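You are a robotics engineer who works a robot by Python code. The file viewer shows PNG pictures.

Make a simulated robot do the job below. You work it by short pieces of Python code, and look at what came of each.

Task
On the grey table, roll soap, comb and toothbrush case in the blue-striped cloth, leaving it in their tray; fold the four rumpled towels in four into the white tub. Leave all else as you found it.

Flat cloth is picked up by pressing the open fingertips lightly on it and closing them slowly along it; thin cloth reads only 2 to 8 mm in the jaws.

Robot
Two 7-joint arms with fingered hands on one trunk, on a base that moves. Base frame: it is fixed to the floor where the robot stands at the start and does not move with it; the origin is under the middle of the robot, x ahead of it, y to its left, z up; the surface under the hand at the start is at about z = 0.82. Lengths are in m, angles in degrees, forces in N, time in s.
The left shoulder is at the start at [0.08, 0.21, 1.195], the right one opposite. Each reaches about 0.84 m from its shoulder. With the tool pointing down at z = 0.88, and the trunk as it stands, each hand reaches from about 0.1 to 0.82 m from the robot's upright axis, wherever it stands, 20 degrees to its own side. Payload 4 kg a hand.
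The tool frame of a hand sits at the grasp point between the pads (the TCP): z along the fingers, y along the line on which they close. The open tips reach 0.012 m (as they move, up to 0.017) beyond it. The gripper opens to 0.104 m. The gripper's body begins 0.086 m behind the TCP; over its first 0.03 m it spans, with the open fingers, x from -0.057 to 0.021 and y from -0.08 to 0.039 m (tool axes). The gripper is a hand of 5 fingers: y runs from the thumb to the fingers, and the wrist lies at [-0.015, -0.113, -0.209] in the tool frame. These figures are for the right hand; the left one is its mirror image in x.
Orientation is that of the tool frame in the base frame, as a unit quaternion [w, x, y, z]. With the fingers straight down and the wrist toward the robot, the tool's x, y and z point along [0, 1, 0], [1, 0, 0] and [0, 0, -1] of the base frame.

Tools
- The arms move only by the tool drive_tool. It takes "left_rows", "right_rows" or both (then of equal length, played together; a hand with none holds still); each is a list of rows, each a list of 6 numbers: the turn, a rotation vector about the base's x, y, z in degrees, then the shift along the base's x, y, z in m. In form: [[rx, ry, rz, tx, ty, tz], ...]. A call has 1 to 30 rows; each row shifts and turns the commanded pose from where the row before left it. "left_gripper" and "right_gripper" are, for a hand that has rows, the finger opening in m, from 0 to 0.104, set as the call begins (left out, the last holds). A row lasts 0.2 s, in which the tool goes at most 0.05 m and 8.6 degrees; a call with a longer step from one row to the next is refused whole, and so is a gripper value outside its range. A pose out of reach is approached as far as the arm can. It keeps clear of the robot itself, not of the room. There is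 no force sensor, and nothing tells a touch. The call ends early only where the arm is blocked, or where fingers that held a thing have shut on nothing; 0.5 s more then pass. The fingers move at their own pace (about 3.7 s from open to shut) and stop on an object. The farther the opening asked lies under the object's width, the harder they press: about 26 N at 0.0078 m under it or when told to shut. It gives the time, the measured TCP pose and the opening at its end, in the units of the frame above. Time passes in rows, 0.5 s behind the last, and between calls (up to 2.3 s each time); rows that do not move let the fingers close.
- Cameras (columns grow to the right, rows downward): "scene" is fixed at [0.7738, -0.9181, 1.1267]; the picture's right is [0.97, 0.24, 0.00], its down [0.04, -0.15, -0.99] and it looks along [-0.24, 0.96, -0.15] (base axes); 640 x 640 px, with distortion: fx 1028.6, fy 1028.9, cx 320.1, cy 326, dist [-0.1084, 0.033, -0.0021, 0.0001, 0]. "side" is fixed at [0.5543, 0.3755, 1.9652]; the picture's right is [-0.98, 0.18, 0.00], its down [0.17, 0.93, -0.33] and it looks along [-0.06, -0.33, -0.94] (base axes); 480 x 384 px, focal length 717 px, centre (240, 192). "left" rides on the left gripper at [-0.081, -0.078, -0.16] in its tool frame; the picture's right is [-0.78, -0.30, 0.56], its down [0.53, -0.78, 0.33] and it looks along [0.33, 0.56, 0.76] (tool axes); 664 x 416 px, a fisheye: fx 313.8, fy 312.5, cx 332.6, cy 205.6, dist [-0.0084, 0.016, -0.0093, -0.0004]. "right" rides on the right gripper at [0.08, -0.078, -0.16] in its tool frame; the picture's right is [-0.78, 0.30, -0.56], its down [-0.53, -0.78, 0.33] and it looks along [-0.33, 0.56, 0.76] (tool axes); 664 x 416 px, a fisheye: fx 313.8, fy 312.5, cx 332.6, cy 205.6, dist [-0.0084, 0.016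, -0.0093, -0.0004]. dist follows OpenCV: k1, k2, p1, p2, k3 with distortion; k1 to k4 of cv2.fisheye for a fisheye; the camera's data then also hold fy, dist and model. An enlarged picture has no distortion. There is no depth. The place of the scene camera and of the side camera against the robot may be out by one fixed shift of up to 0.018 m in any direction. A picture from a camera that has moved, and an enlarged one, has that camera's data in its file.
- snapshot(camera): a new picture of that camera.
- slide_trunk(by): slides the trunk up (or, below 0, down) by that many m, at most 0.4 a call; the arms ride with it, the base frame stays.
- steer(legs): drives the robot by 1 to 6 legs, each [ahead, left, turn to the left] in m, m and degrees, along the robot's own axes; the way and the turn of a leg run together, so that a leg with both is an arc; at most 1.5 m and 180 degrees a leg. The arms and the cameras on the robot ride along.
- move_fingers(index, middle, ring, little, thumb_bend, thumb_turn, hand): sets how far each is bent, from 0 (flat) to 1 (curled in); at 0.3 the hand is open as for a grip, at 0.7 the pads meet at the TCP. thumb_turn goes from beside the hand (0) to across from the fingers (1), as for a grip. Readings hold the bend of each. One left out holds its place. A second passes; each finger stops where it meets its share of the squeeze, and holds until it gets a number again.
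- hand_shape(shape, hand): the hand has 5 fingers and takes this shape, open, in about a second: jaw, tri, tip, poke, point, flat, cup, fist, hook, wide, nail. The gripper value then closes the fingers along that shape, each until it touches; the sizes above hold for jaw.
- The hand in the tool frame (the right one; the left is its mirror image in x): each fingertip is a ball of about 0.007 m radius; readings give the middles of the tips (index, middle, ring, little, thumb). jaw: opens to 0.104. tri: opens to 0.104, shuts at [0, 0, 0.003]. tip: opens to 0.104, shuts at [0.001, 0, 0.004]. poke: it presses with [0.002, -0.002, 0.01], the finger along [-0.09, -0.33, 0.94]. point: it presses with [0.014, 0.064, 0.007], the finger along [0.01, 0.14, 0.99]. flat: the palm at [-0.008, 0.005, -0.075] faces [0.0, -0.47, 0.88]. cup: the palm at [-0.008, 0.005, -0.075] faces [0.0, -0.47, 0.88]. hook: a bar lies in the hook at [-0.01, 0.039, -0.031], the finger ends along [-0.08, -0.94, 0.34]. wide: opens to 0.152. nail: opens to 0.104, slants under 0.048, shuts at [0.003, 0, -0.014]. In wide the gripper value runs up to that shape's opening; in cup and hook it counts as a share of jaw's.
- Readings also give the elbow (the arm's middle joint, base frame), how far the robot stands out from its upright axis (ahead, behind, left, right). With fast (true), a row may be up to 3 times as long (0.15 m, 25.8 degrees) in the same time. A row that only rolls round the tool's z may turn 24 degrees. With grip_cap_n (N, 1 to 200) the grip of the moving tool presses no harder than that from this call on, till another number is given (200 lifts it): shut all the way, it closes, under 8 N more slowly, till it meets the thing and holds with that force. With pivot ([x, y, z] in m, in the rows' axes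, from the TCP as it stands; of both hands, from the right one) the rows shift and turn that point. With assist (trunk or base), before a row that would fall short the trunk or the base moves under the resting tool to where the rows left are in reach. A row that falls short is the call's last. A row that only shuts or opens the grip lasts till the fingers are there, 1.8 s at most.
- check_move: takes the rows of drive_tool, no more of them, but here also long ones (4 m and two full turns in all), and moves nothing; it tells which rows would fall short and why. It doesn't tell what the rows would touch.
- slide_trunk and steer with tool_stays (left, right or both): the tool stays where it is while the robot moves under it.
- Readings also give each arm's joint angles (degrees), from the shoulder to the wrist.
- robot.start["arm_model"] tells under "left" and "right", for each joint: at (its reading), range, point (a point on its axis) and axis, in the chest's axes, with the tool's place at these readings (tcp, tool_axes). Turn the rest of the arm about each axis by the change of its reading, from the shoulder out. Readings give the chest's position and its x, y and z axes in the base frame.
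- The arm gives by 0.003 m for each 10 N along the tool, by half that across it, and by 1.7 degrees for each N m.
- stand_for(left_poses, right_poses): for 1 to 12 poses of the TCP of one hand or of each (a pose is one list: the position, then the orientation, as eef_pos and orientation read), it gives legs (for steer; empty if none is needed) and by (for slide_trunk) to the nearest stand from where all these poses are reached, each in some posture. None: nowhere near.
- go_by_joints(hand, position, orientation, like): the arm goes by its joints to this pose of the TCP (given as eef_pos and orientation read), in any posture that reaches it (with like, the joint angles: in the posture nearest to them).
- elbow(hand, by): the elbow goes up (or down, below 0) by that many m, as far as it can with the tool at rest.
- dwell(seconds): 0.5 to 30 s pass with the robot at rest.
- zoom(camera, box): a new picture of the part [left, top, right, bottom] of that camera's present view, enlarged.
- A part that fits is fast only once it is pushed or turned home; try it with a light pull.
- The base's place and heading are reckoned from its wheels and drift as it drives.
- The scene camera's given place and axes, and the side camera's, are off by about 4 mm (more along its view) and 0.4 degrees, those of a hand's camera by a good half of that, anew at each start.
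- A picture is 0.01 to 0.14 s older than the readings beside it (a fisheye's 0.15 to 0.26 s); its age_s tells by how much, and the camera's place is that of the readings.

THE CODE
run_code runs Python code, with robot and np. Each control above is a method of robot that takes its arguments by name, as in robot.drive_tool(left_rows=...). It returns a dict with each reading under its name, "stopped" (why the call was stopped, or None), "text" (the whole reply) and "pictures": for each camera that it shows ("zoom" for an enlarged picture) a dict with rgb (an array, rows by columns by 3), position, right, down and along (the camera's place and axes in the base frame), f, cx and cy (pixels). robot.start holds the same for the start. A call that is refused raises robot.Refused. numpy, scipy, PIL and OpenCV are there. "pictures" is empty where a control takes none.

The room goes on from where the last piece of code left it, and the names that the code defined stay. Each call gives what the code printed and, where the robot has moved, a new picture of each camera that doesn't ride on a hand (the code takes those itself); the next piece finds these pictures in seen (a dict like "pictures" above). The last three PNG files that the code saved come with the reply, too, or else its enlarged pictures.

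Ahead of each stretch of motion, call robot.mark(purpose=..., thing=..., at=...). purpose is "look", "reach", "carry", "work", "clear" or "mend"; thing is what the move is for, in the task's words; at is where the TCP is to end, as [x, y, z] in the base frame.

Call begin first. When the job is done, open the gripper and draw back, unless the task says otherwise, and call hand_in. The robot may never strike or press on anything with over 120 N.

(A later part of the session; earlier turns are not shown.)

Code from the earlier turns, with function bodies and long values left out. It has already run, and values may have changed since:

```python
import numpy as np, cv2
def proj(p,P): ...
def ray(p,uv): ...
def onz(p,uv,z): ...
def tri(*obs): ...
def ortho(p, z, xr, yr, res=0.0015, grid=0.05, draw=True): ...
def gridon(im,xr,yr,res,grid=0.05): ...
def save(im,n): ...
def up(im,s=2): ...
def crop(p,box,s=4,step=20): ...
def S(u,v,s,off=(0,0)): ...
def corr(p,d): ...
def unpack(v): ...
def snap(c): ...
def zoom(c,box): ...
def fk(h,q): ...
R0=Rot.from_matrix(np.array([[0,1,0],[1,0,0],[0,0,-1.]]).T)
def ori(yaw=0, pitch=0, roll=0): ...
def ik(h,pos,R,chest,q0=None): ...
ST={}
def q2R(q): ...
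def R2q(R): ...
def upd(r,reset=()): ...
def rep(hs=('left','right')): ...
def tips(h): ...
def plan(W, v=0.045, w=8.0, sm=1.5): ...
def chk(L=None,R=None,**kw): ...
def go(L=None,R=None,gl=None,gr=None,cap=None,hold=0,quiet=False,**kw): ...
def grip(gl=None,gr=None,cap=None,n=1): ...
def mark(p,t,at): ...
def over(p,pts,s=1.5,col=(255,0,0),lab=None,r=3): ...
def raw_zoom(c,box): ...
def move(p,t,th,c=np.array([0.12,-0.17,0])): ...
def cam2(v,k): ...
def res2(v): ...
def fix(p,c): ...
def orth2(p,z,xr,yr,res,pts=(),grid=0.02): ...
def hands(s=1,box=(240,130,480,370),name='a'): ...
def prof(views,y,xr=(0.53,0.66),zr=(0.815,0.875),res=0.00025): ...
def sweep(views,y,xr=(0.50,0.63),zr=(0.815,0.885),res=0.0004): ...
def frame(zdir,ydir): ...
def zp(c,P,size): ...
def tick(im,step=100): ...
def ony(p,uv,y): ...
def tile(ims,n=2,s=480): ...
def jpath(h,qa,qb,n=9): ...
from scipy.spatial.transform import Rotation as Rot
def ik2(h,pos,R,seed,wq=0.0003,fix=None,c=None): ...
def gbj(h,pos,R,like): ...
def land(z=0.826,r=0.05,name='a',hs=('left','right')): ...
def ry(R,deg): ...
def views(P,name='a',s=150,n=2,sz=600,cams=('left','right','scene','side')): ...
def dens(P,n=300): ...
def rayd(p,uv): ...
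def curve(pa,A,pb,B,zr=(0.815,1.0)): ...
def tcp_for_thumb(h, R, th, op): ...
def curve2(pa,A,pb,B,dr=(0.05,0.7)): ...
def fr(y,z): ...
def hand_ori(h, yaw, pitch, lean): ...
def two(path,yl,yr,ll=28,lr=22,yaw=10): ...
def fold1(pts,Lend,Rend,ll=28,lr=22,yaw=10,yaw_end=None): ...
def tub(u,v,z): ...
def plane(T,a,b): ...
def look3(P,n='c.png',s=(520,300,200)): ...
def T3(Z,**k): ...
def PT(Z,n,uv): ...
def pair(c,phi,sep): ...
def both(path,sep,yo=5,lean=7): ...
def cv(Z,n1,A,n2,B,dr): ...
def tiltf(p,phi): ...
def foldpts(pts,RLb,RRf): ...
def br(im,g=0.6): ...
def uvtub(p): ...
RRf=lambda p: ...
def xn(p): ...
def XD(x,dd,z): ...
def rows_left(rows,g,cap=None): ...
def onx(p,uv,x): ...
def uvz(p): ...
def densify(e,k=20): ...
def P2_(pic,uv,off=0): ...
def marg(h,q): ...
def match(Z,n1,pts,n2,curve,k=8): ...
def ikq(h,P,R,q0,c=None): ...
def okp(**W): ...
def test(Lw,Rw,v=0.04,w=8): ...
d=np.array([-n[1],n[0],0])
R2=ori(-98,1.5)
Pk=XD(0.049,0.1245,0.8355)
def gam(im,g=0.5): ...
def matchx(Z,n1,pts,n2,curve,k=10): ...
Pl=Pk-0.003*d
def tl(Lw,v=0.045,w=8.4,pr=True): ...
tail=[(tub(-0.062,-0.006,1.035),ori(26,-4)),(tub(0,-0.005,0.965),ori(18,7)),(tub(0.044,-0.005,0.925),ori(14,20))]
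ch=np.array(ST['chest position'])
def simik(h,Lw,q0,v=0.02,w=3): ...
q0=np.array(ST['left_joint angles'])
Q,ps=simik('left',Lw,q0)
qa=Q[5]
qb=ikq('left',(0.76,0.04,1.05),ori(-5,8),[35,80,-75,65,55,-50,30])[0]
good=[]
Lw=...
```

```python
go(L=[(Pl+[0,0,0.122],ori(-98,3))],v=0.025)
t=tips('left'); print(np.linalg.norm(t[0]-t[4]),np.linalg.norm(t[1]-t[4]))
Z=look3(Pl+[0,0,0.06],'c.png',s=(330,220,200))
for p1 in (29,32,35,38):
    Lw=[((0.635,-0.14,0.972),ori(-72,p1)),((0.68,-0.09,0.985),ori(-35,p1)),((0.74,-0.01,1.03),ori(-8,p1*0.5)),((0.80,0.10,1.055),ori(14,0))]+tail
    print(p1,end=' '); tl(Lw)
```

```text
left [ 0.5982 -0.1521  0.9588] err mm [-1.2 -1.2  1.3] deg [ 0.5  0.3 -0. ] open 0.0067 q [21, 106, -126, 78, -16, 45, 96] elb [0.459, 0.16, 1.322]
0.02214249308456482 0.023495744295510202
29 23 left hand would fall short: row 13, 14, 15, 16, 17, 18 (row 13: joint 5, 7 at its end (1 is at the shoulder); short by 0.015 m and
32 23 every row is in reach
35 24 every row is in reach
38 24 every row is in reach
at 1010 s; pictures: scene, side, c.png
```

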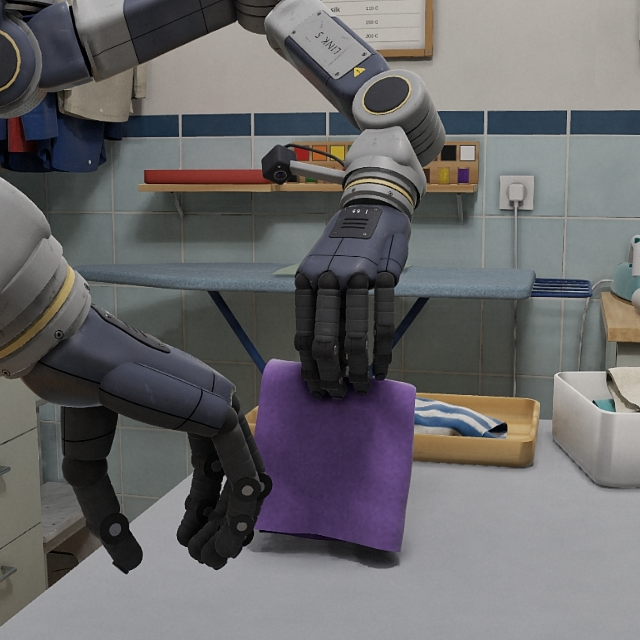

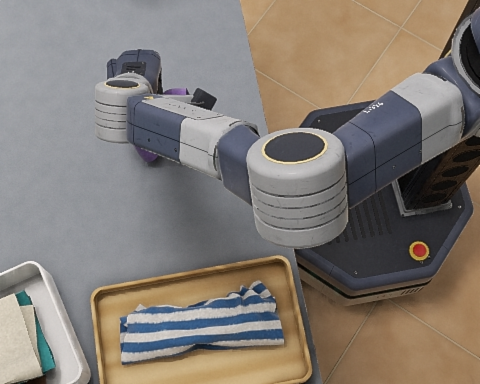

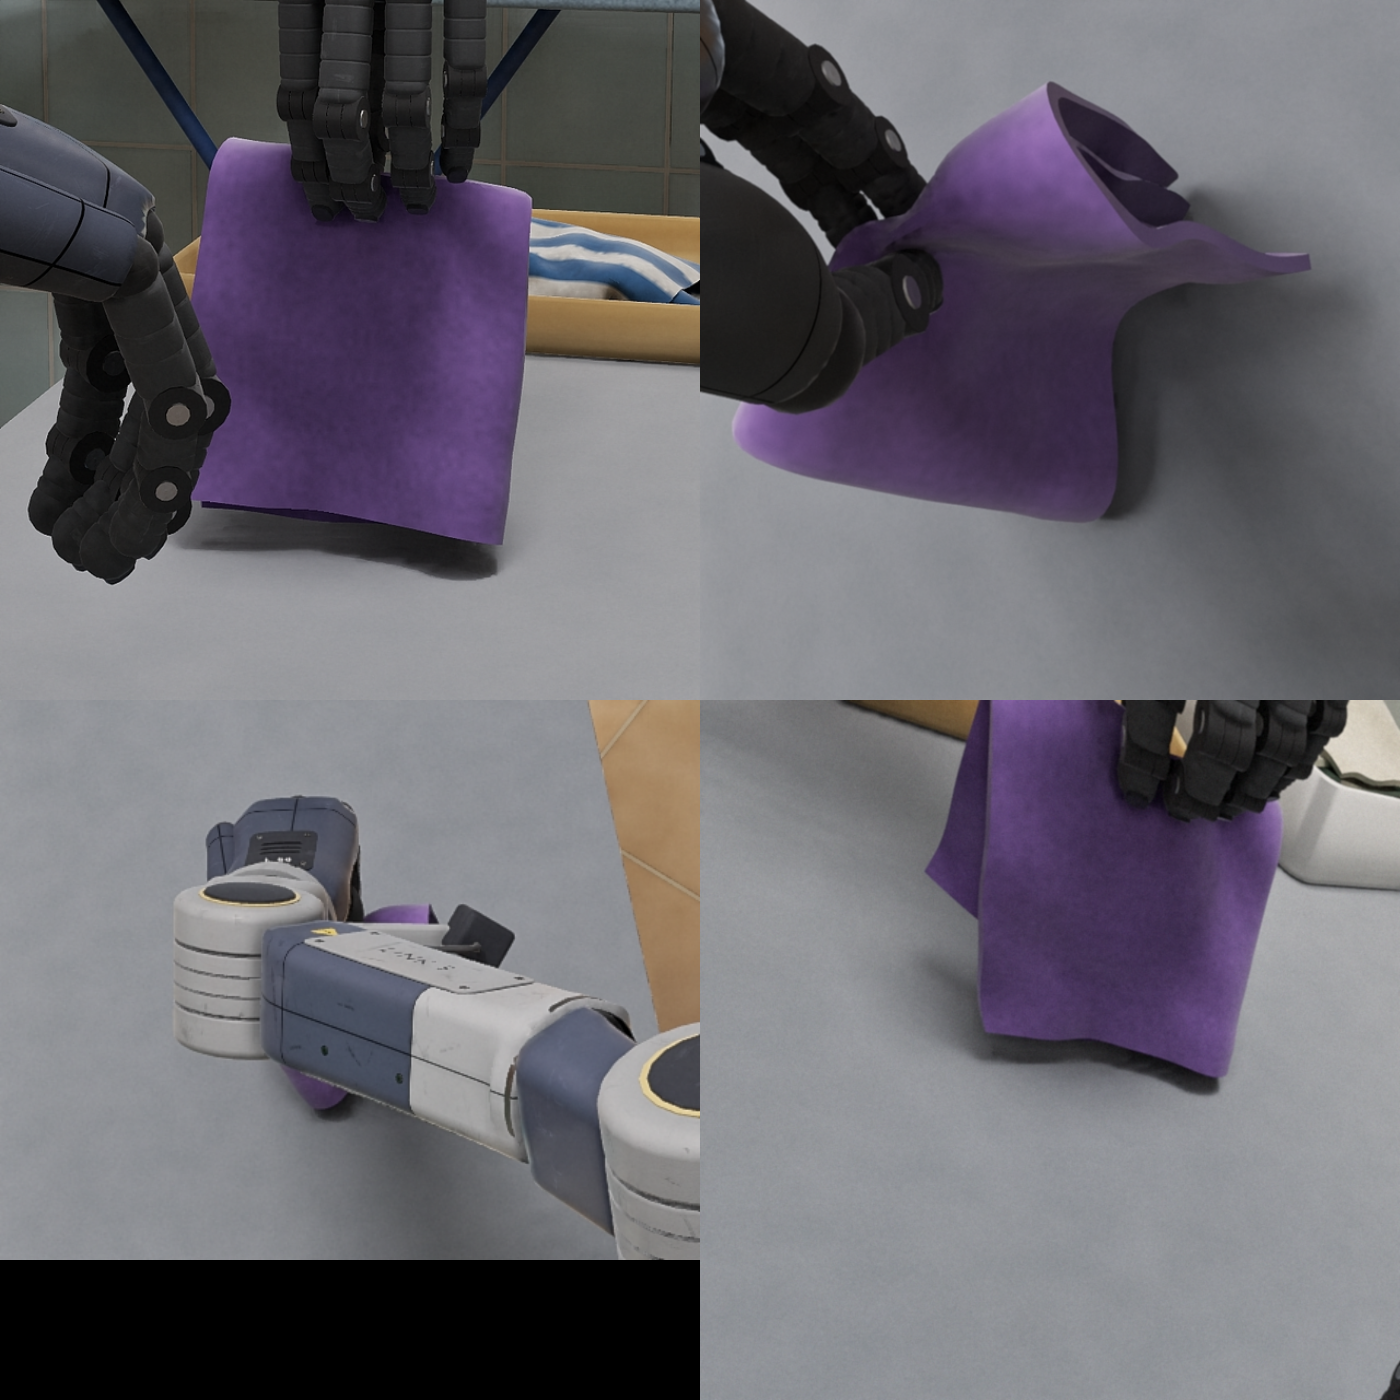

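```python
p1=35
Lw=[((0.635,-0.14,0.985),ori(-72,p1)),((0.68,-0.09,0.998),ori(-35,p1)),((0.74,-0.01,1.04),ori(-8,p1*0.5)),((0.80,0.10,1.06),ori(14,2)),(tub(-0.062,-0.006,1.052),ori(22,-3))]
if tl(Lw,v=0.04,w=7):
    mark('carry','purple towel',tub(0.044,-0.005,0.925))
    go(L=Lw,v=0.04,w=7,cap=10)
    t=tips('left'); print(np.linalg.norm(t[0]-t[4]),np.linalg.norm(t[1]-t[4]))
```

```text
23 every row is in reach
left [0.8241 0.1501 1.0527] err mm [-0.6 -1.1  0.7] deg [-0.4  0.2  0.1] open 0.0039 q [33, 100, -100, 48, 82, -62, 42] elb [0.435, 0.22, 1.282]
0.019045471902790996 0.019312690128513964
at 1016 s; pictures: scene, side
```

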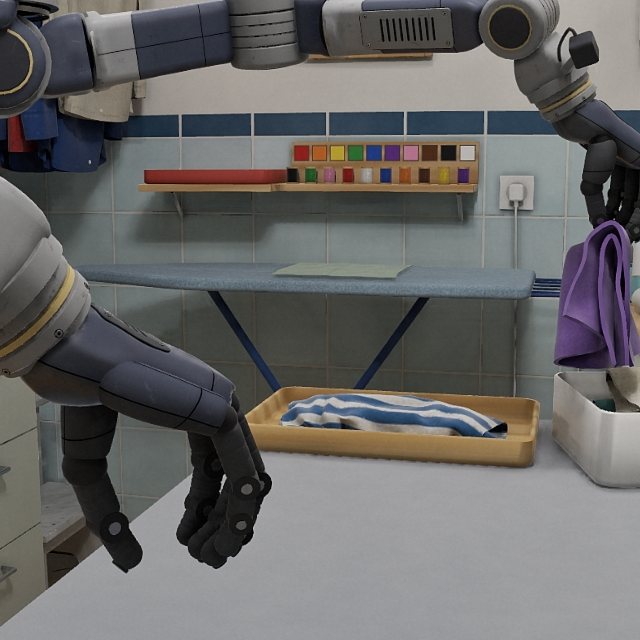

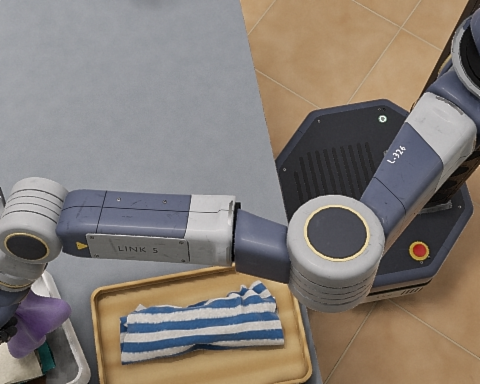

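```python
Z=look3(tub(-0.04,0,0.95),'c.png',s=(300,260,200))
zr=zp('right',tub(-0.02,0,0.95),110); save(zr['rgb'],'z.png')
```

```text
at 1017 s; pictures: c.png, z.png
```

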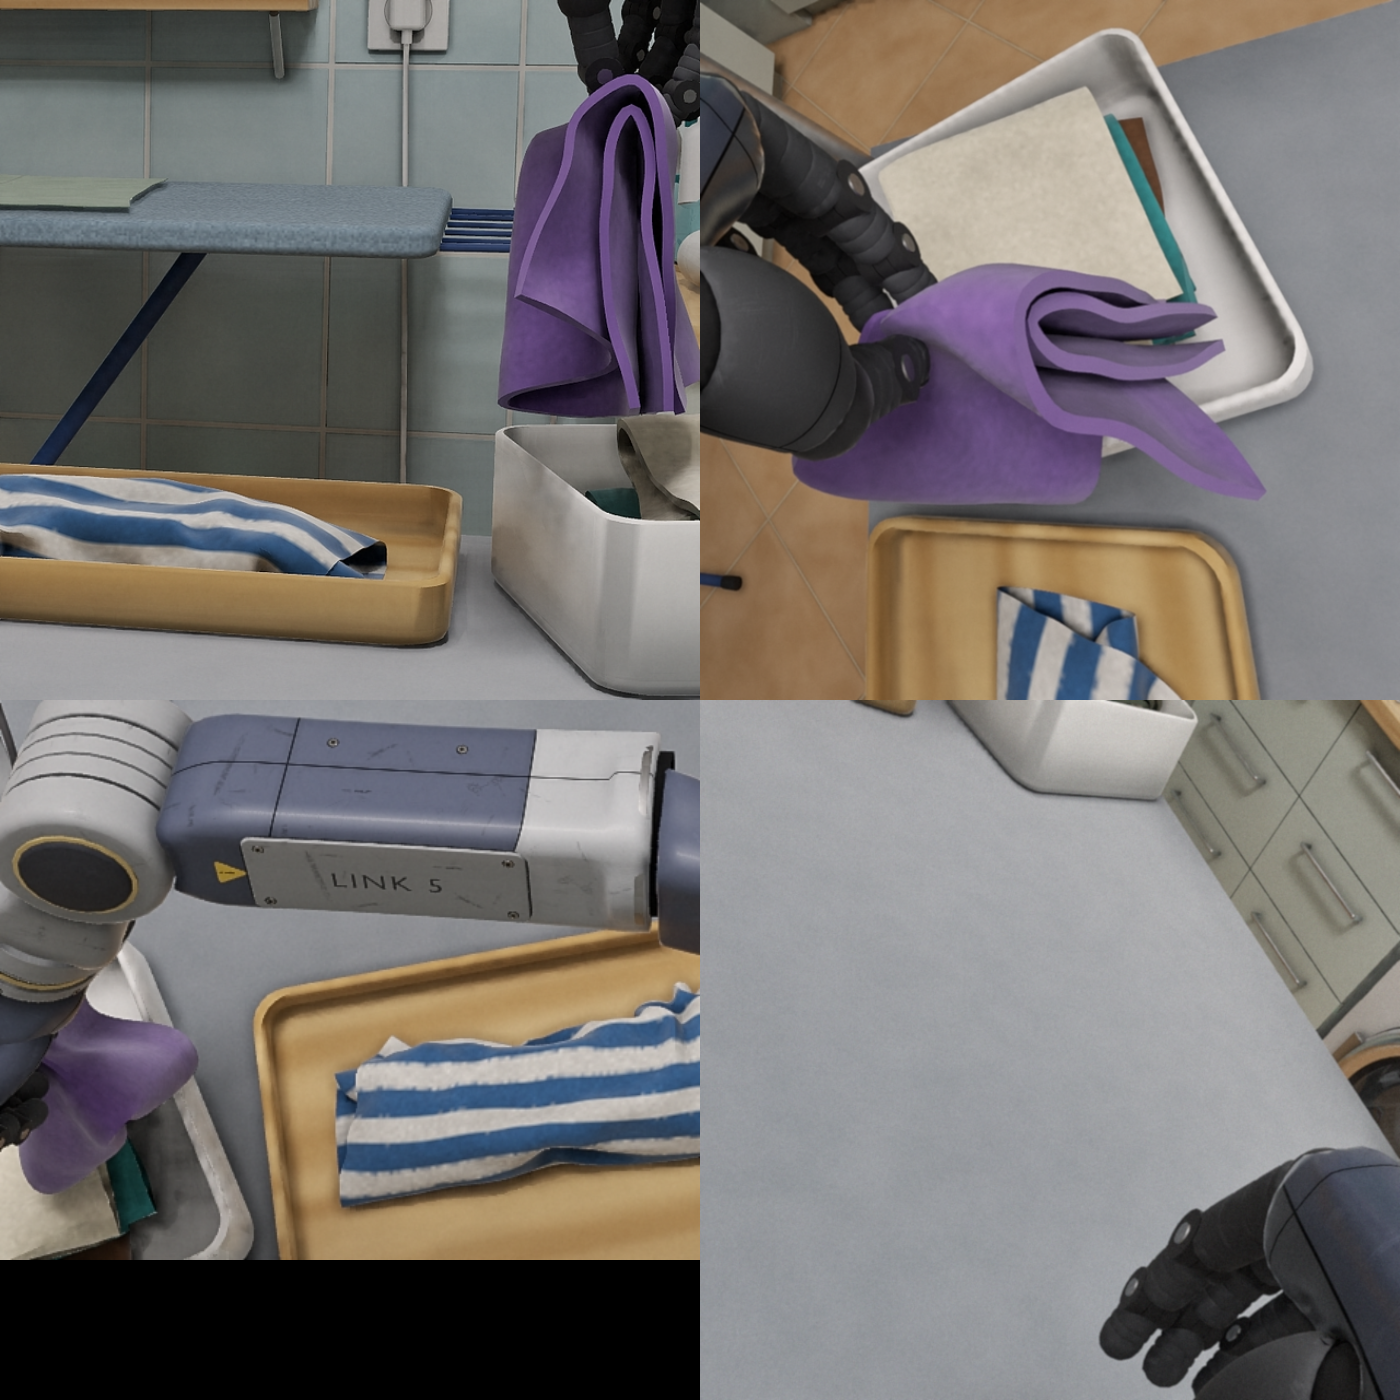

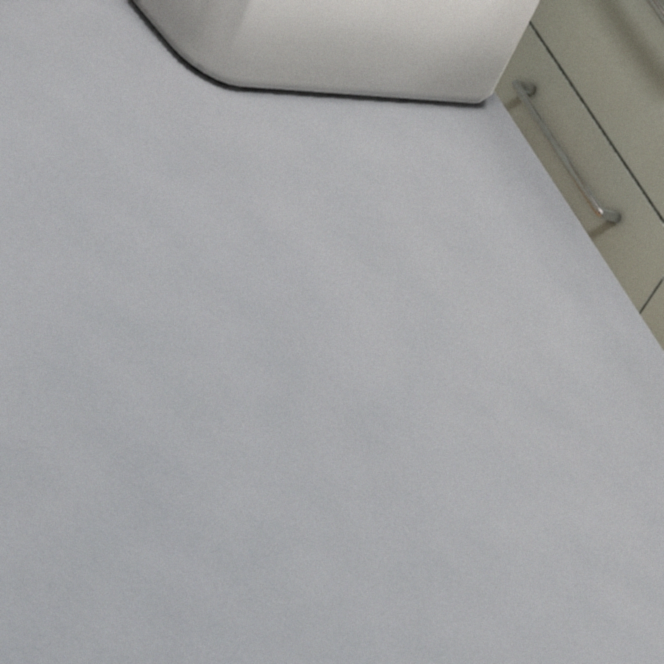

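```python
for nm,k in [('spine bottom thumb side',dict(a=(499,402),b=(1092,492),c=(196,1052))),('outer thumb corner',dict(a=(520,296),b=(1262,492))),('inner thumb corner',dict(a=(633,410),b=(1222,345))),('finger corners',dict(a=(672,410),b=(1214,312))),('top open',dict(a=(628,78),b=(1040,275))),('top spine',dict(a=(535,138),b=(797,470),c=(50,1190)))]:
    print(nm,end=' '); print('   ',uvz(T3(Z,**k)))
for nm,uv,z_ in [('cream far right',(1088,90),0.89),('cream near right',(1180,295),0.885),('cream far left',(880,172),0.91),('teal near right',(1195,335),0.865)]:
    print(nm,uvz(onz(*PT(Z,'b',uv),z_)))
print([uvz(t) for t in tips('left')])
za=zp('scene',tub(-0.04,0,0.97),170); save(za['rgb'],'z.png')
```

```text
spine bottom thumb side [0.7702 0.1439 0.9248] [0.0017 0.0032 0.0029]
    (-0.116, 0.001, 0.925)
outer thumb corner [0.7769 0.0735 0.9849] [0.0009 0.0009]
    (-0.128, -0.069, 0.985)
inner thumb corner [0.8245 0.0821 0.9373] [0.0007 0.0007]
    (-0.08, -0.073, 0.937)
finger corners [0.8385 0.0828 0.9376] [0.0023 0.0023]
    (-0.066, -0.076, 0.938)
top open [0.8214 0.1018 1.0746] [0.0036 0.0036]
    (-0.078, -0.053, 1.075)
top spine [0.7932 0.2143 1.0382] [0.0117 0.0152 0.0248]
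    (-0.076, 0.063, 1.038)
cream far right (0.073, -0.063, 0.89)
cream near right (-0.046, -0.061, 0.885)
cream far left (0.078, 0.062, 0.91)
teal near right (-0.062, -0.058, 0.865)
[(-0.056, -0.013, 1.048), (-0.056, 0.005, 1.048), (-0.063, 0.021, 1.052), (-0.063, 0.035, 1.064), (-0.073, -0.004, 1.051)]
at 1017 s; pictures: z.png
```

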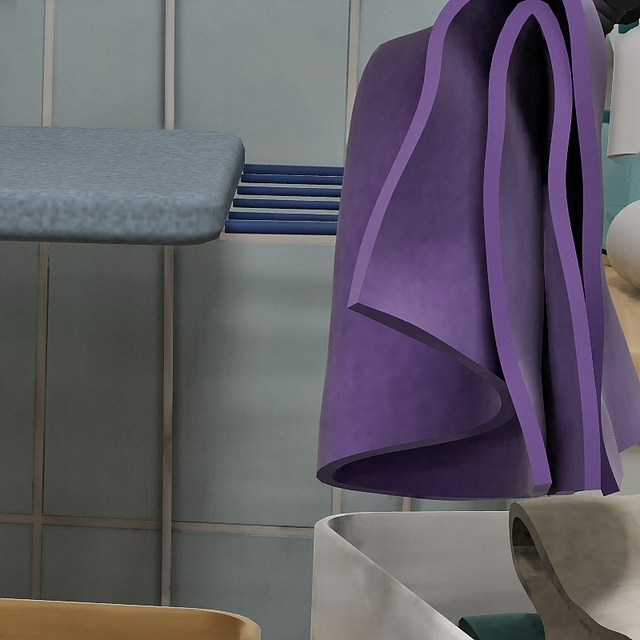

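```python
V_=-0.016
P1=[(tub(-0.047,V_,1.028),ori(16,-3,14))]
lay=[(-0.043,1.010,16,-2,14),(-0.034,0.993,16,0,14),(-0.004,0.968,15,7,14),(0.024,0.958,14,13,13),(0.042,0.939,13,18,12),(0.048,0.924,12,20,11)]
P2=[(tub(u,V_,z),ori(yw,p,ro)) for u,z,yw,p,ro in lay]
if tl(P1+P2,v=0.02,w=6):
    go(L=P1,v=0.02,w=6)
    Z=look3(tub(-0.04,0,0.95),'c.png',s=(200,260,130)); t=tips('left'); print(np.linalg.norm(t[0]-t[4]),np.linalg.norm(t[1]-t[4]))
```

```text
12 every row is in reach
left [0.841  0.1442 1.029 ] err mm [-0.7 -1.2  1. ] deg [-0.5  0.1  0.1] open 0.0039 q [23, 97, -105, 39, 77, -64, 34] elb [0.464, 0.177, 1.27]
0.019045471902791055 0.019312690128513946
at 1019 s; pictures: scene, side, c.png
```

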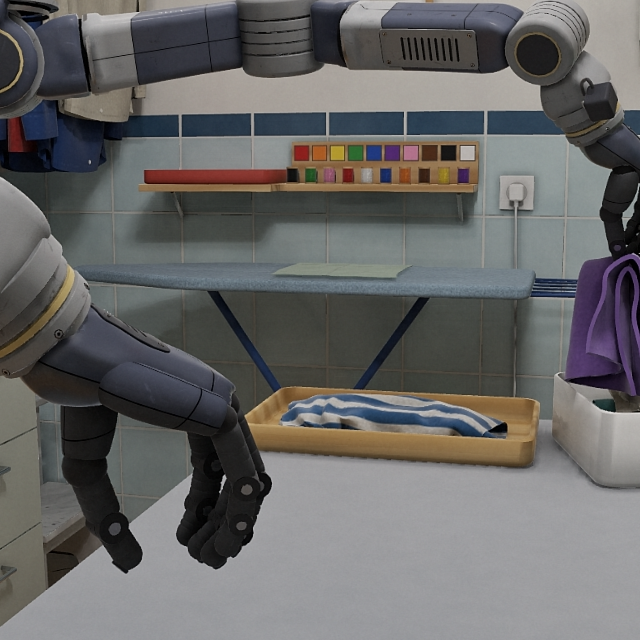

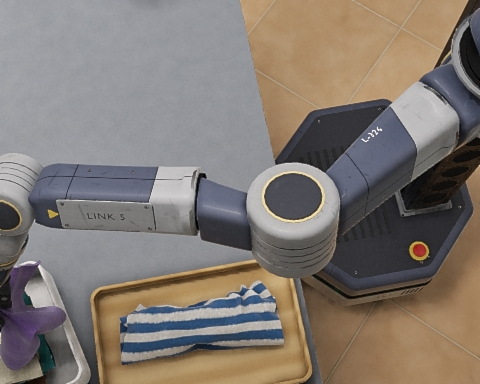

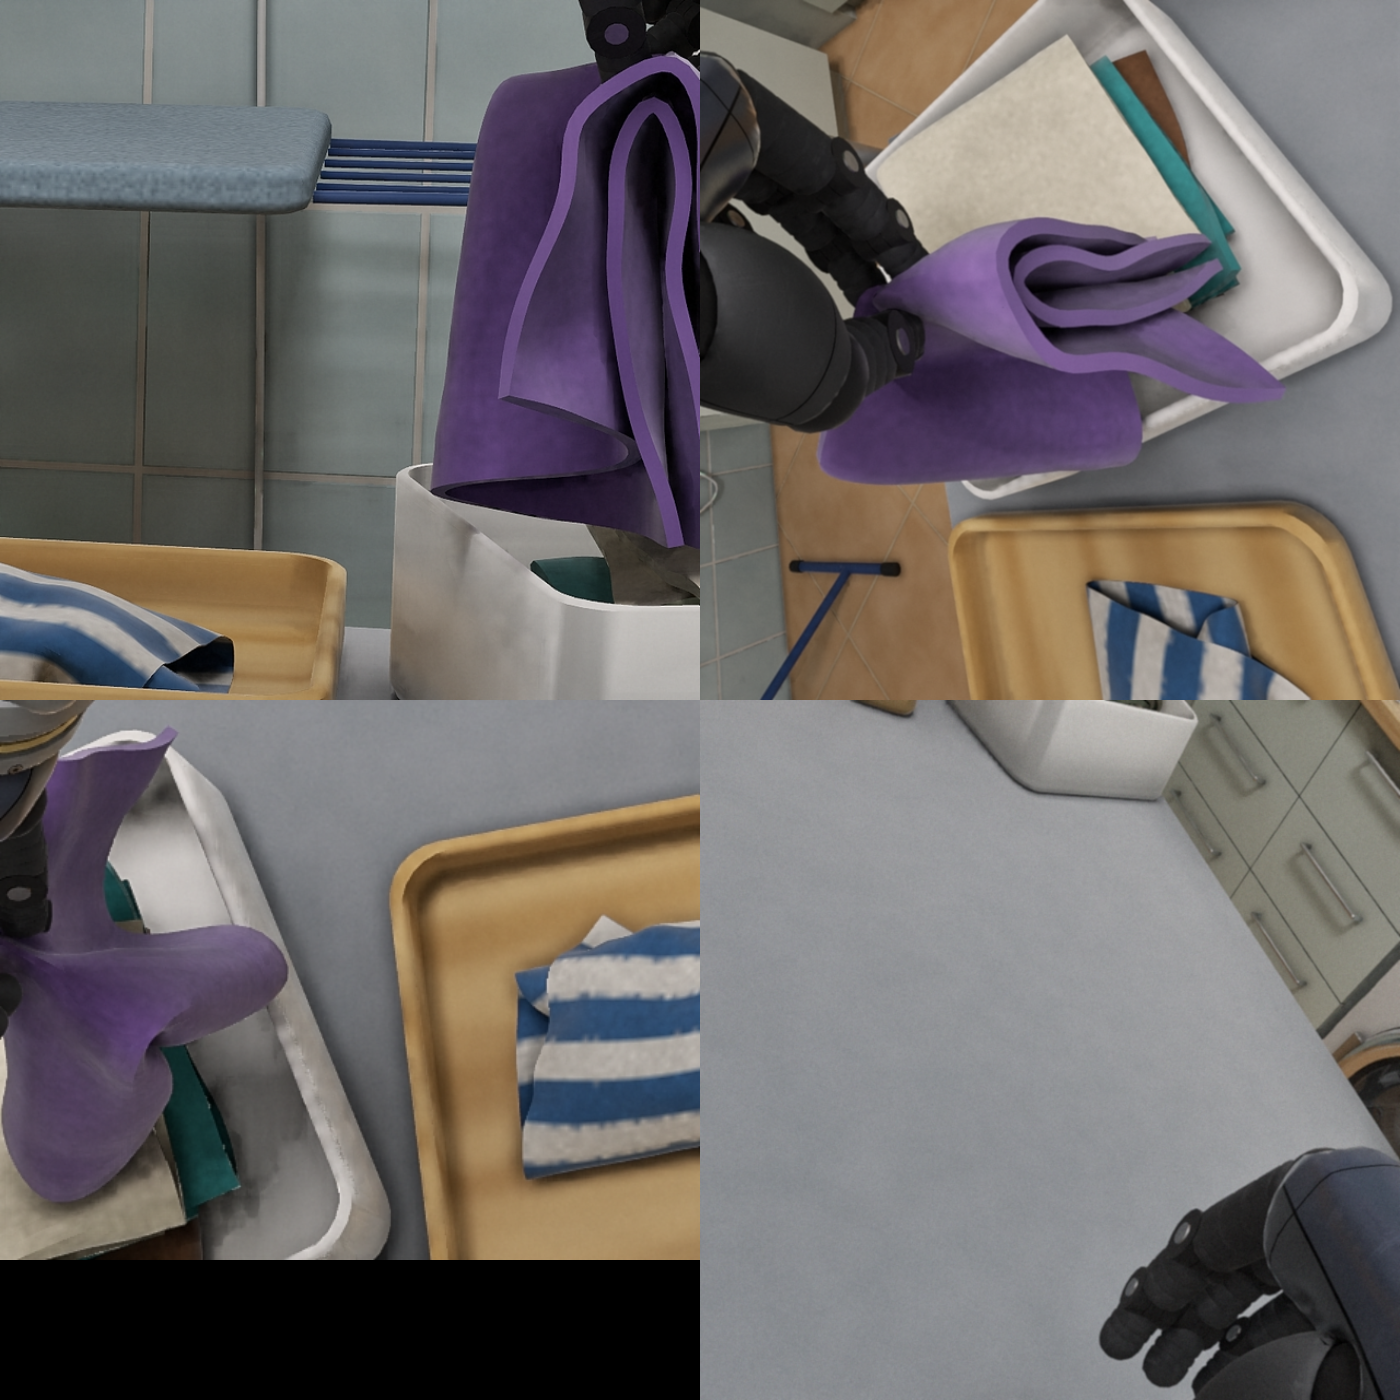

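```python
lay=[(-0.046,1.010,16,-2,13),(-0.037,0.993,16,0,12),(-0.006,0.969,15,7,11),(0.022,0.958,14,13,10),(0.040,0.941,13,18,9)]
P2=[(tub(u,V_,z),ori(yw,p,ro)) for u,z,yw,p,ro in lay]
if tl(P2,v=0.016,w=6):
    go(L=P2,v=0.016,w=6)
    Z=look3(tub(-0.01,0,0.92),'c.png',s=(200,260,130)); t=tips('left'); print(np.linalg.norm(t[0]-t[4]),np.linalg.norm(t[1]-t[4]))
```

```text
10 every row is in reach
left [0.9256 0.1669 0.9422] err mm [-0.2 -1.   1.2] deg [-0.3  0.3 -0.1] open 0.0034 q [19, 83, -111, 25, 60, -30, 48] elb [0.475, 0.158, 1.196]
0.01984817371951382 0.0203469899493758
at 1022 s; pictures: scene, side, c.png
```

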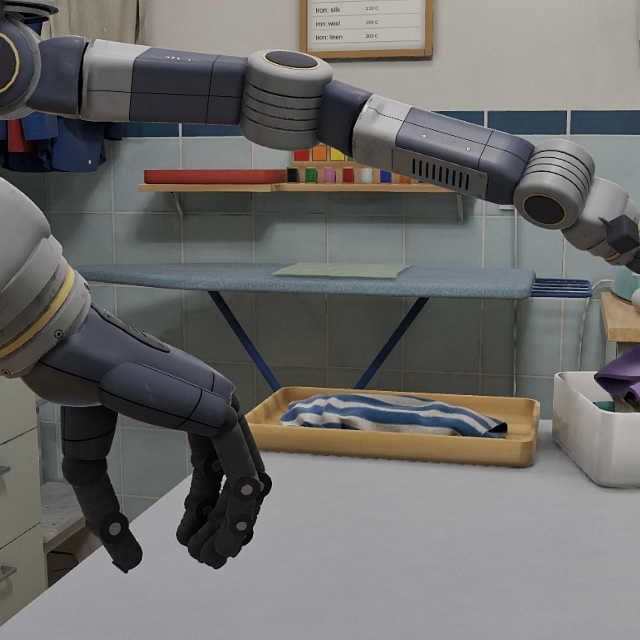

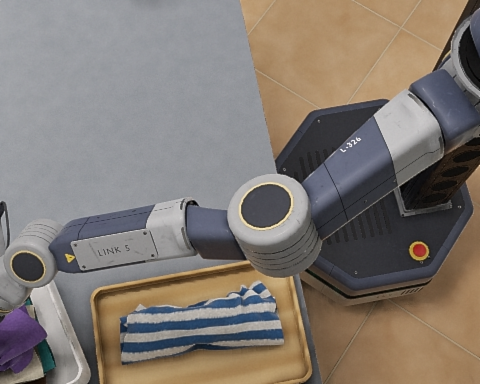

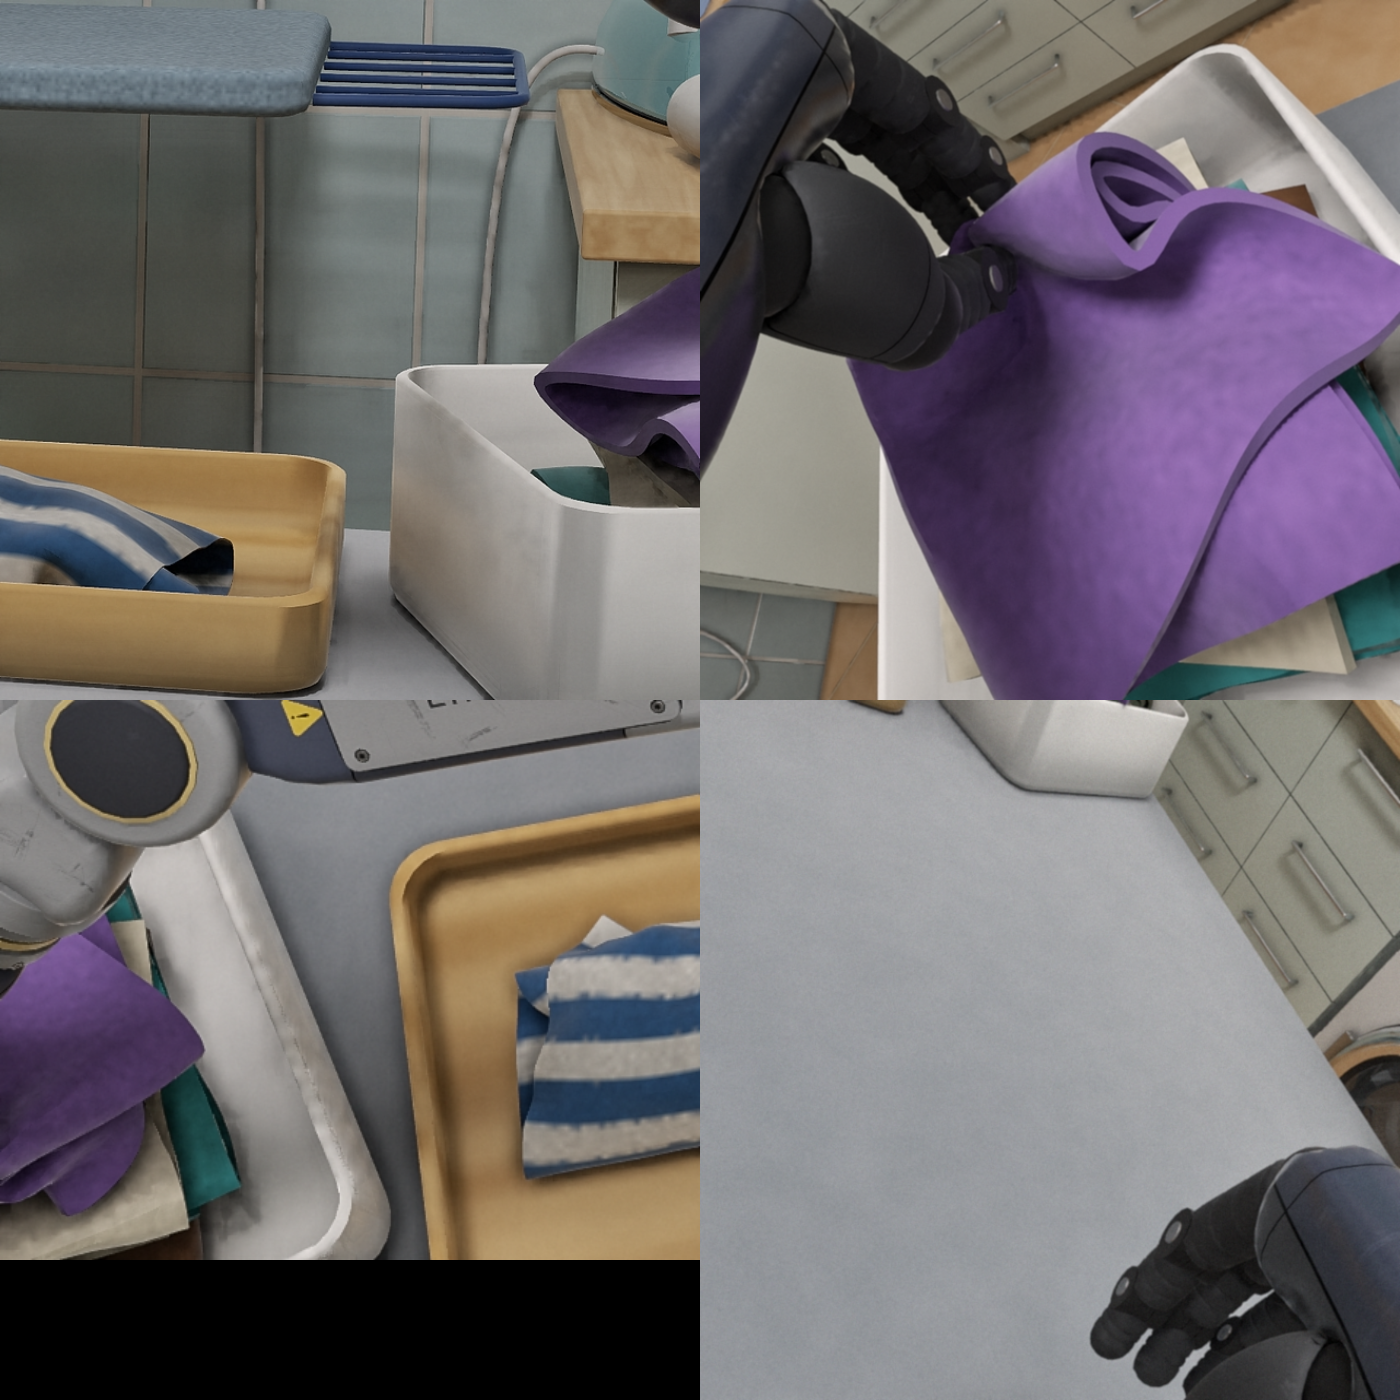

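```python
l=snap('left'); zl=zp('left',tub(-0.01,-0.01,0.91),400); zc=zp('side',tub(-0.01,0.02,0.91),90); za=zp('scene',tub(-0.04,0,0.91),110)
Z=(za,zl,zc,zl); save(tile([za['rgb'],zl['rgb'],zc['rgb'],l['rgb']],2,700),'c.png')
```

```text
at 1022 s; pictures: c.png
```

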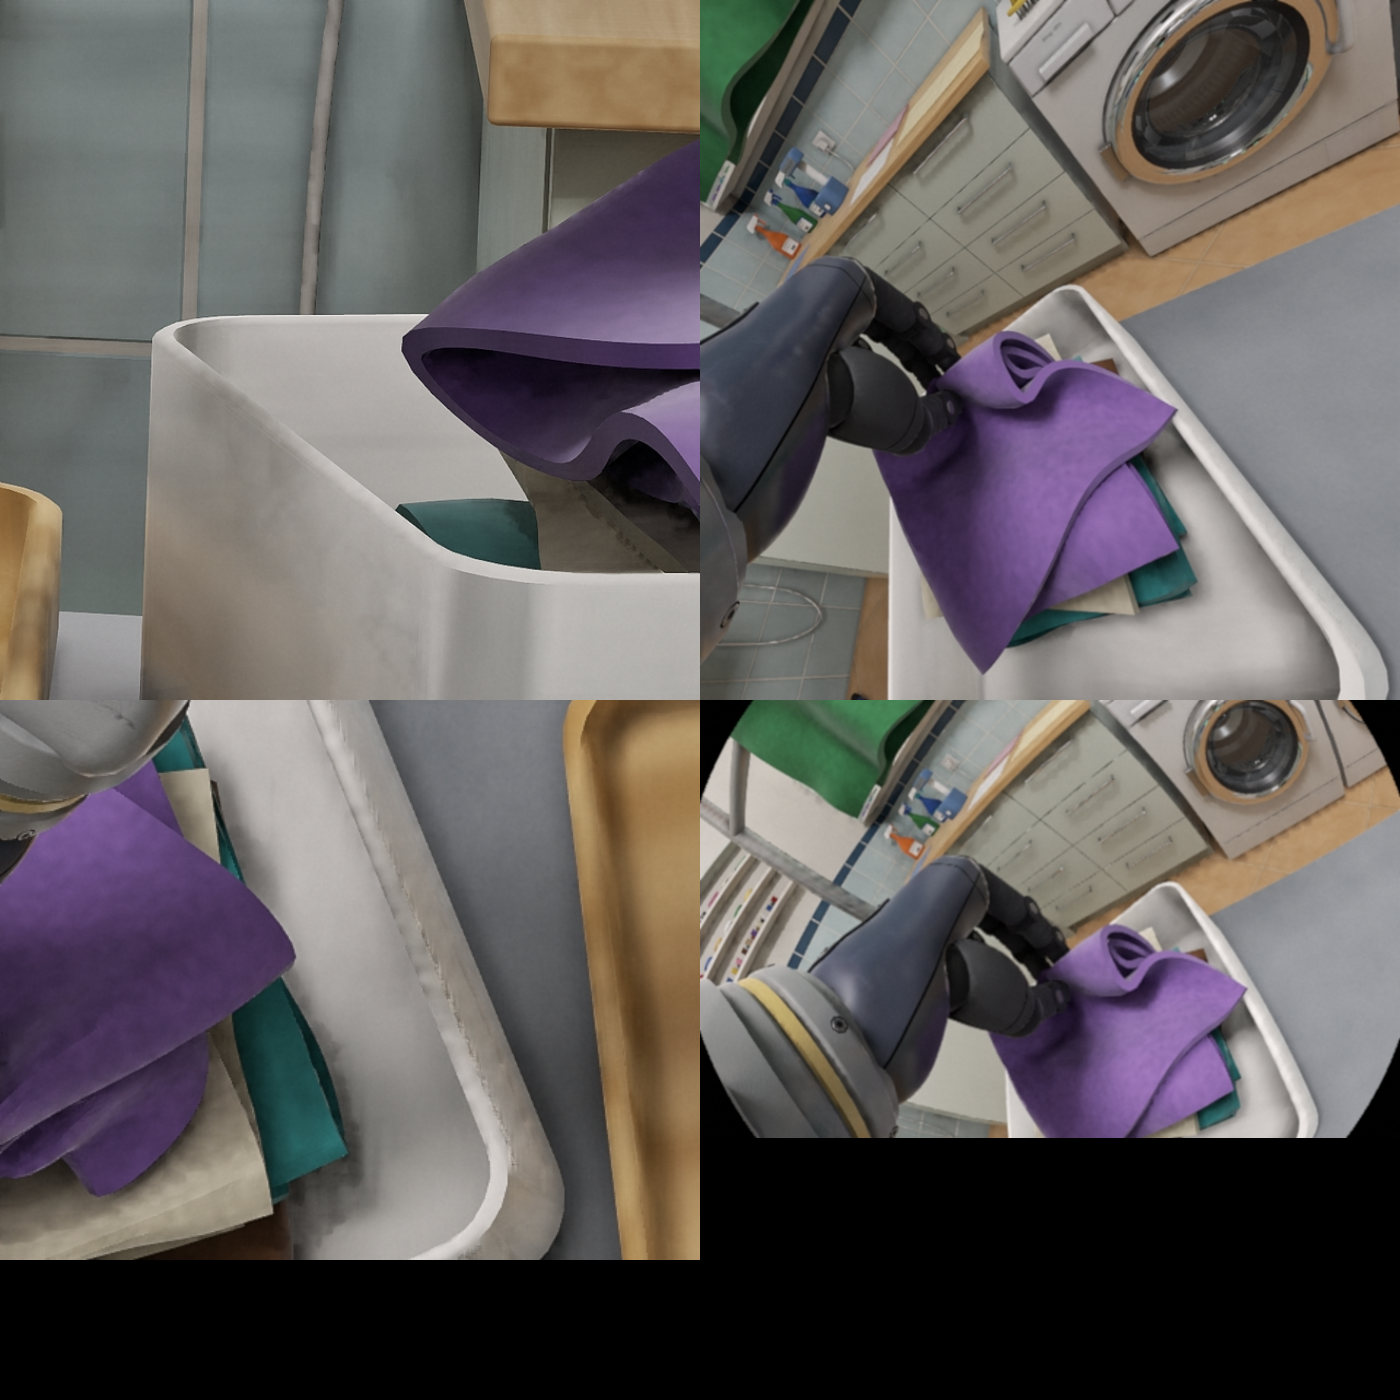

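```python
print('thumb spine',uvz(T3(Z,a=(405,345),b=(986,670),c=(294,958))))
for nm,uv,zs in [('outer corner',(1173,409),(0.905,0.92)),('inner corner',(1178,548),(0.895,0.905)),('fold open',(1010,335),(0.95,0.965)),('fold spine',(878,455),(0.94,0.955)),('cream corner',(1137,612),(0.885,))]:
    print(nm,[uvz(onz(*PT(Z,'b',uv),z_)) for z_ in zs])
for nm,uv,zs in [('lobe a',(100,1193),(0.905,0.92)),('lobe b',(205,1090),(0.905,0.92)),('lobe c',(65,1160),(0.92,)),('cream NL',(272,1213),(0.905,)),('cream NR',(208,770),(0.885,))]:
    print(nm,[uvz(onz(*PT(Z,'c',uv),z_)) for z_ in zs])
zc=zp('side',tub(-0.03,0.03,0.91),60); save(gam(zc['rgb'],0.6),'z.png')
```

```text
[0.8099 0.1733 0.906 ] [0.0014 0.0015 0.001 ]
thumb spine (-0.071, 0.019, 0.906)
outer corner [(-0.011, -0.1, 0.905), (-0.019, -0.101, 0.92)]
inner corner [(-0.051, -0.072, 0.895), (-0.053, -0.075, 0.905)]
fold open [(0.032, -0.065, 0.95), (0.016, -0.072, 0.965)]
fold spine [(0.028, 0.051, 0.94), (0.014, 0.03, 0.955)]
cream corner [(-0.064, -0.044, 0.885)]
lobe a [(-0.011, 0.051, 0.905), (-0.015, 0.054, 0.92)]
lobe b [(-0.041, 0.04, 0.905), (-0.044, 0.043, 0.92)]
lobe c [(-0.01, 0.044, 0.92)]
cream NL [(-0.046, 0.073, 0.905)]
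cream NR [(-0.064, -0.036, 0.885)]
at 1022 s; pictures: z.png
```

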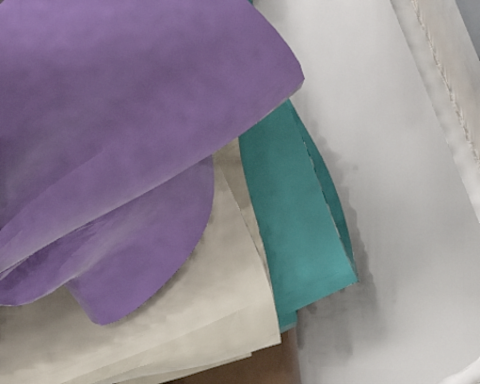

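```python
V_=-0.011
up_=[(0.02,0.962,14,13,10),(-0.012,0.99,15,6,11),(-0.05,1.03,15,0,12),(-0.10,1.042,15,-3,12),(-0.148,1.03,15,-3,12),(-0.15,1.0,15,-3,12)]
P1=[(tub(u,V_,z),ori(yw,p,ro)) for u,z,yw,p,ro in up_]
lay=[(-0.10,0.992,15,0,12),(-0.05,0.982,15,4,11),(-0.01,0.969,14,9,10),(0.025,0.956,13,14,10),(0.048,0.942,11,19,9)]
P2=[(tub(u,V_,z),ori(yw,p,ro)) for u,z,yw,p,ro in lay]
if tl(P1+P2,v=0.025,w=6):
    mark('mend','purple towel',P2[-1][0])
    go(L=P1,v=0.022,w=6)
    Z=look3(tub(-0.13,0,0.94),'c.png',s=(220,300,130)); t=tips('left'); print(np.linalg.norm(t[0]-t[4]),np.linalg.norm(t[1]-t[4]))
```

```text
21 every row is in reach
left [0.7399 0.1222 1.0015] err mm [-1.1 -1.4  1.5] deg [-0.2  0.2  0.3] open 0.0034 q [40, 100, -105, 76, 68, -66, 56] elb [0.413, 0.246, 1.286]
0.019234344283078603 0.02018563845906292
at 1026 s; pictures: scene, side, c.png
```

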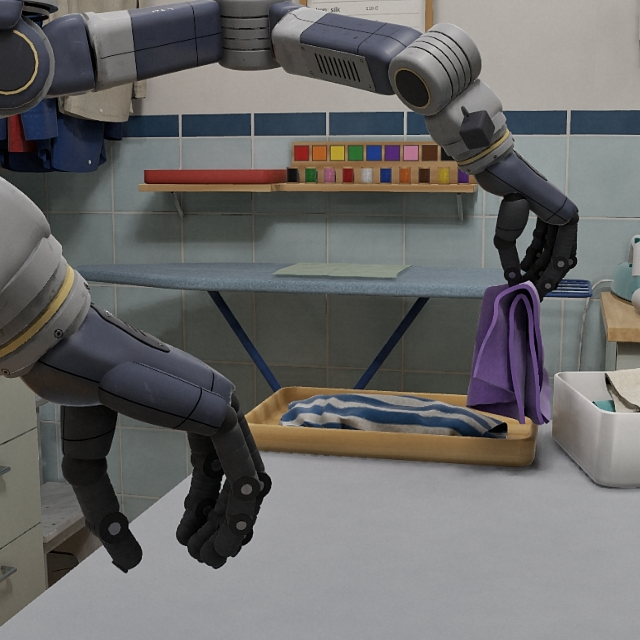

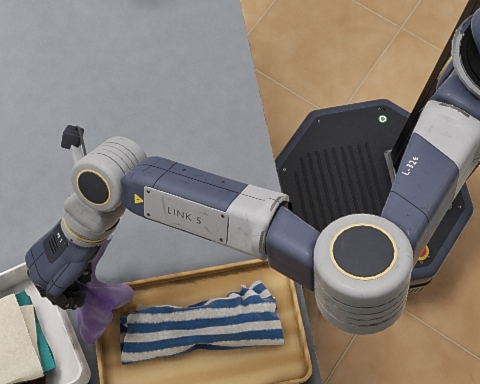

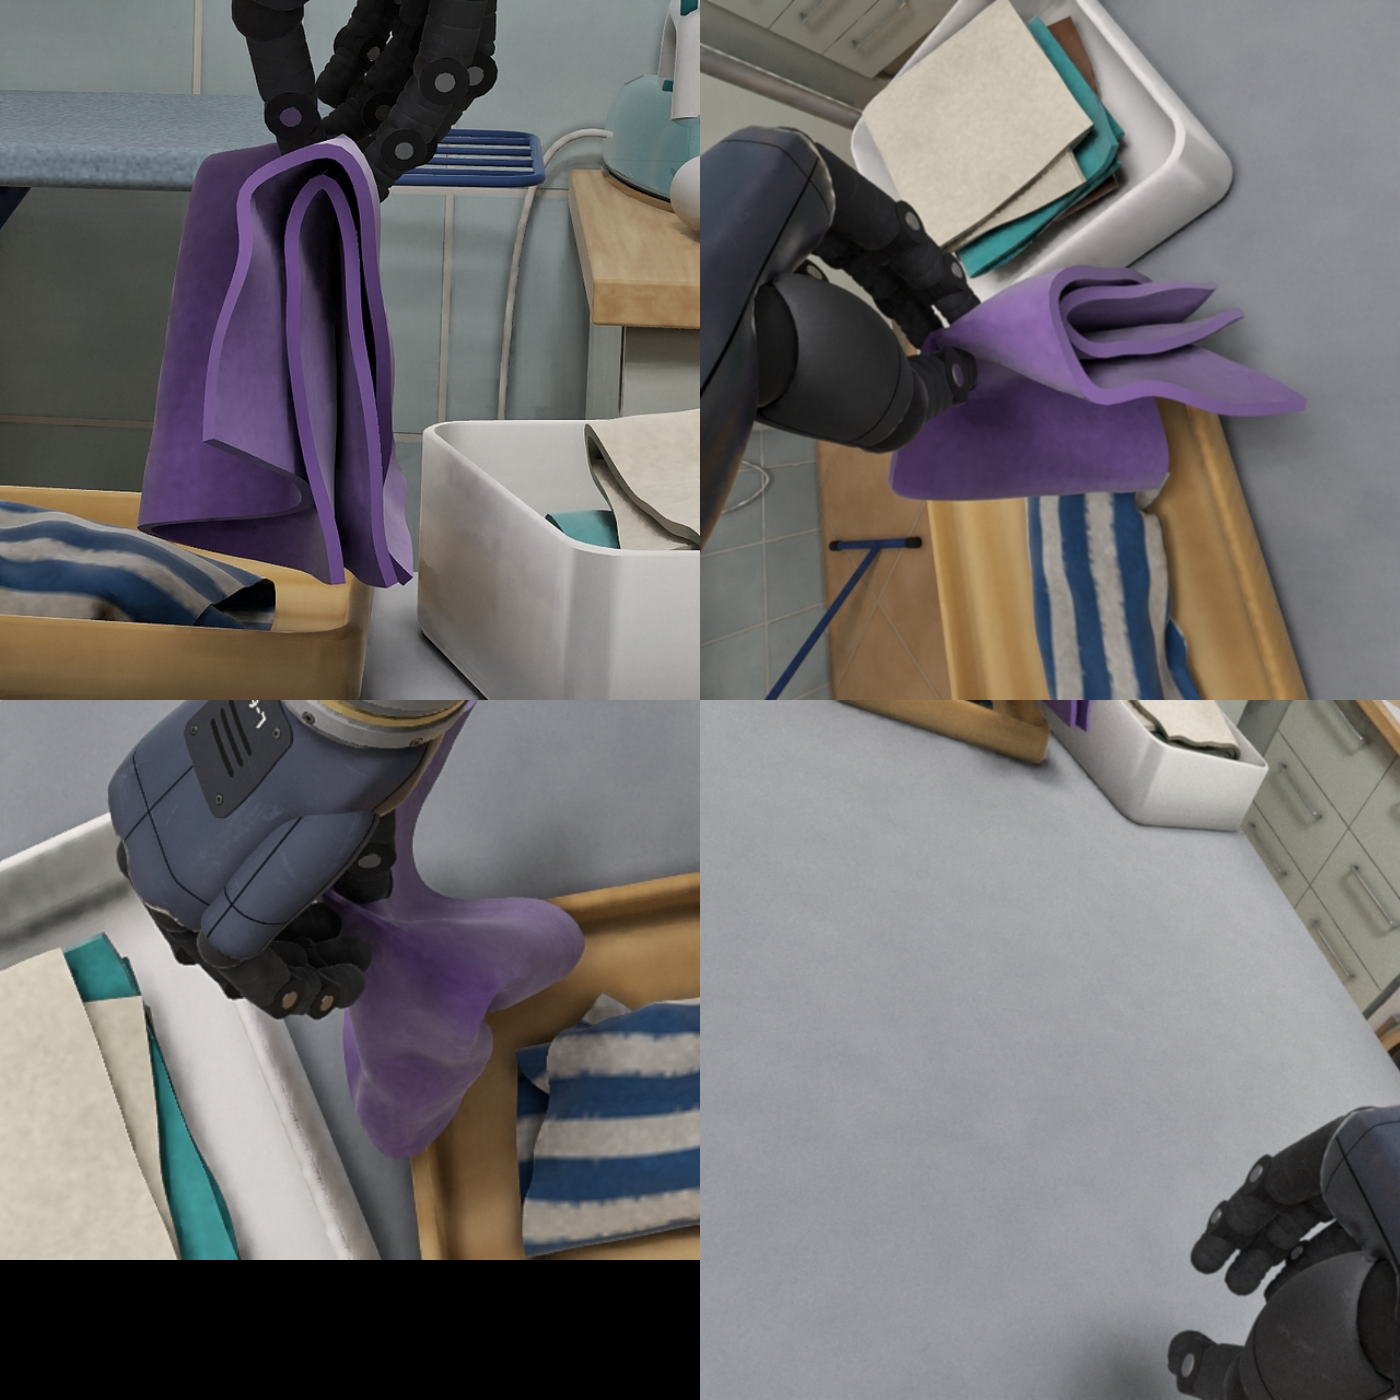

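```python
go(L=P2,v=0.02,w=6)
l=snap('left'); zl=zp('left',tub(-0.0,-0.01,0.91),400); zc=zp('side',tub(-0.01,0.02,0.91),90); za=zp('scene',tub(-0.04,0,0.91),110)
Z=(za,zl,zc,zl); save(tile([za['rgb'],zl['rgb'],gam(zc['rgb'],0.7),l['rgb']],2,700),'c.png'); t=tips('left'); print(np.linalg.norm(t[0]-t[4]),np.linalg.norm(t[1]-t[4]))
```

```text
left [0.931  0.1738 0.9439] err mm [-1.2 -1.   1.9] deg [-0.4  0.1  0.1] open 0.0031 q [20, 81, -107, 24, 58, -28, 44] elb [0.472, 0.162, 1.187]
0.020981896959045378 0.0198564850867418
at 1030 s; pictures: scene, side, c.png
```

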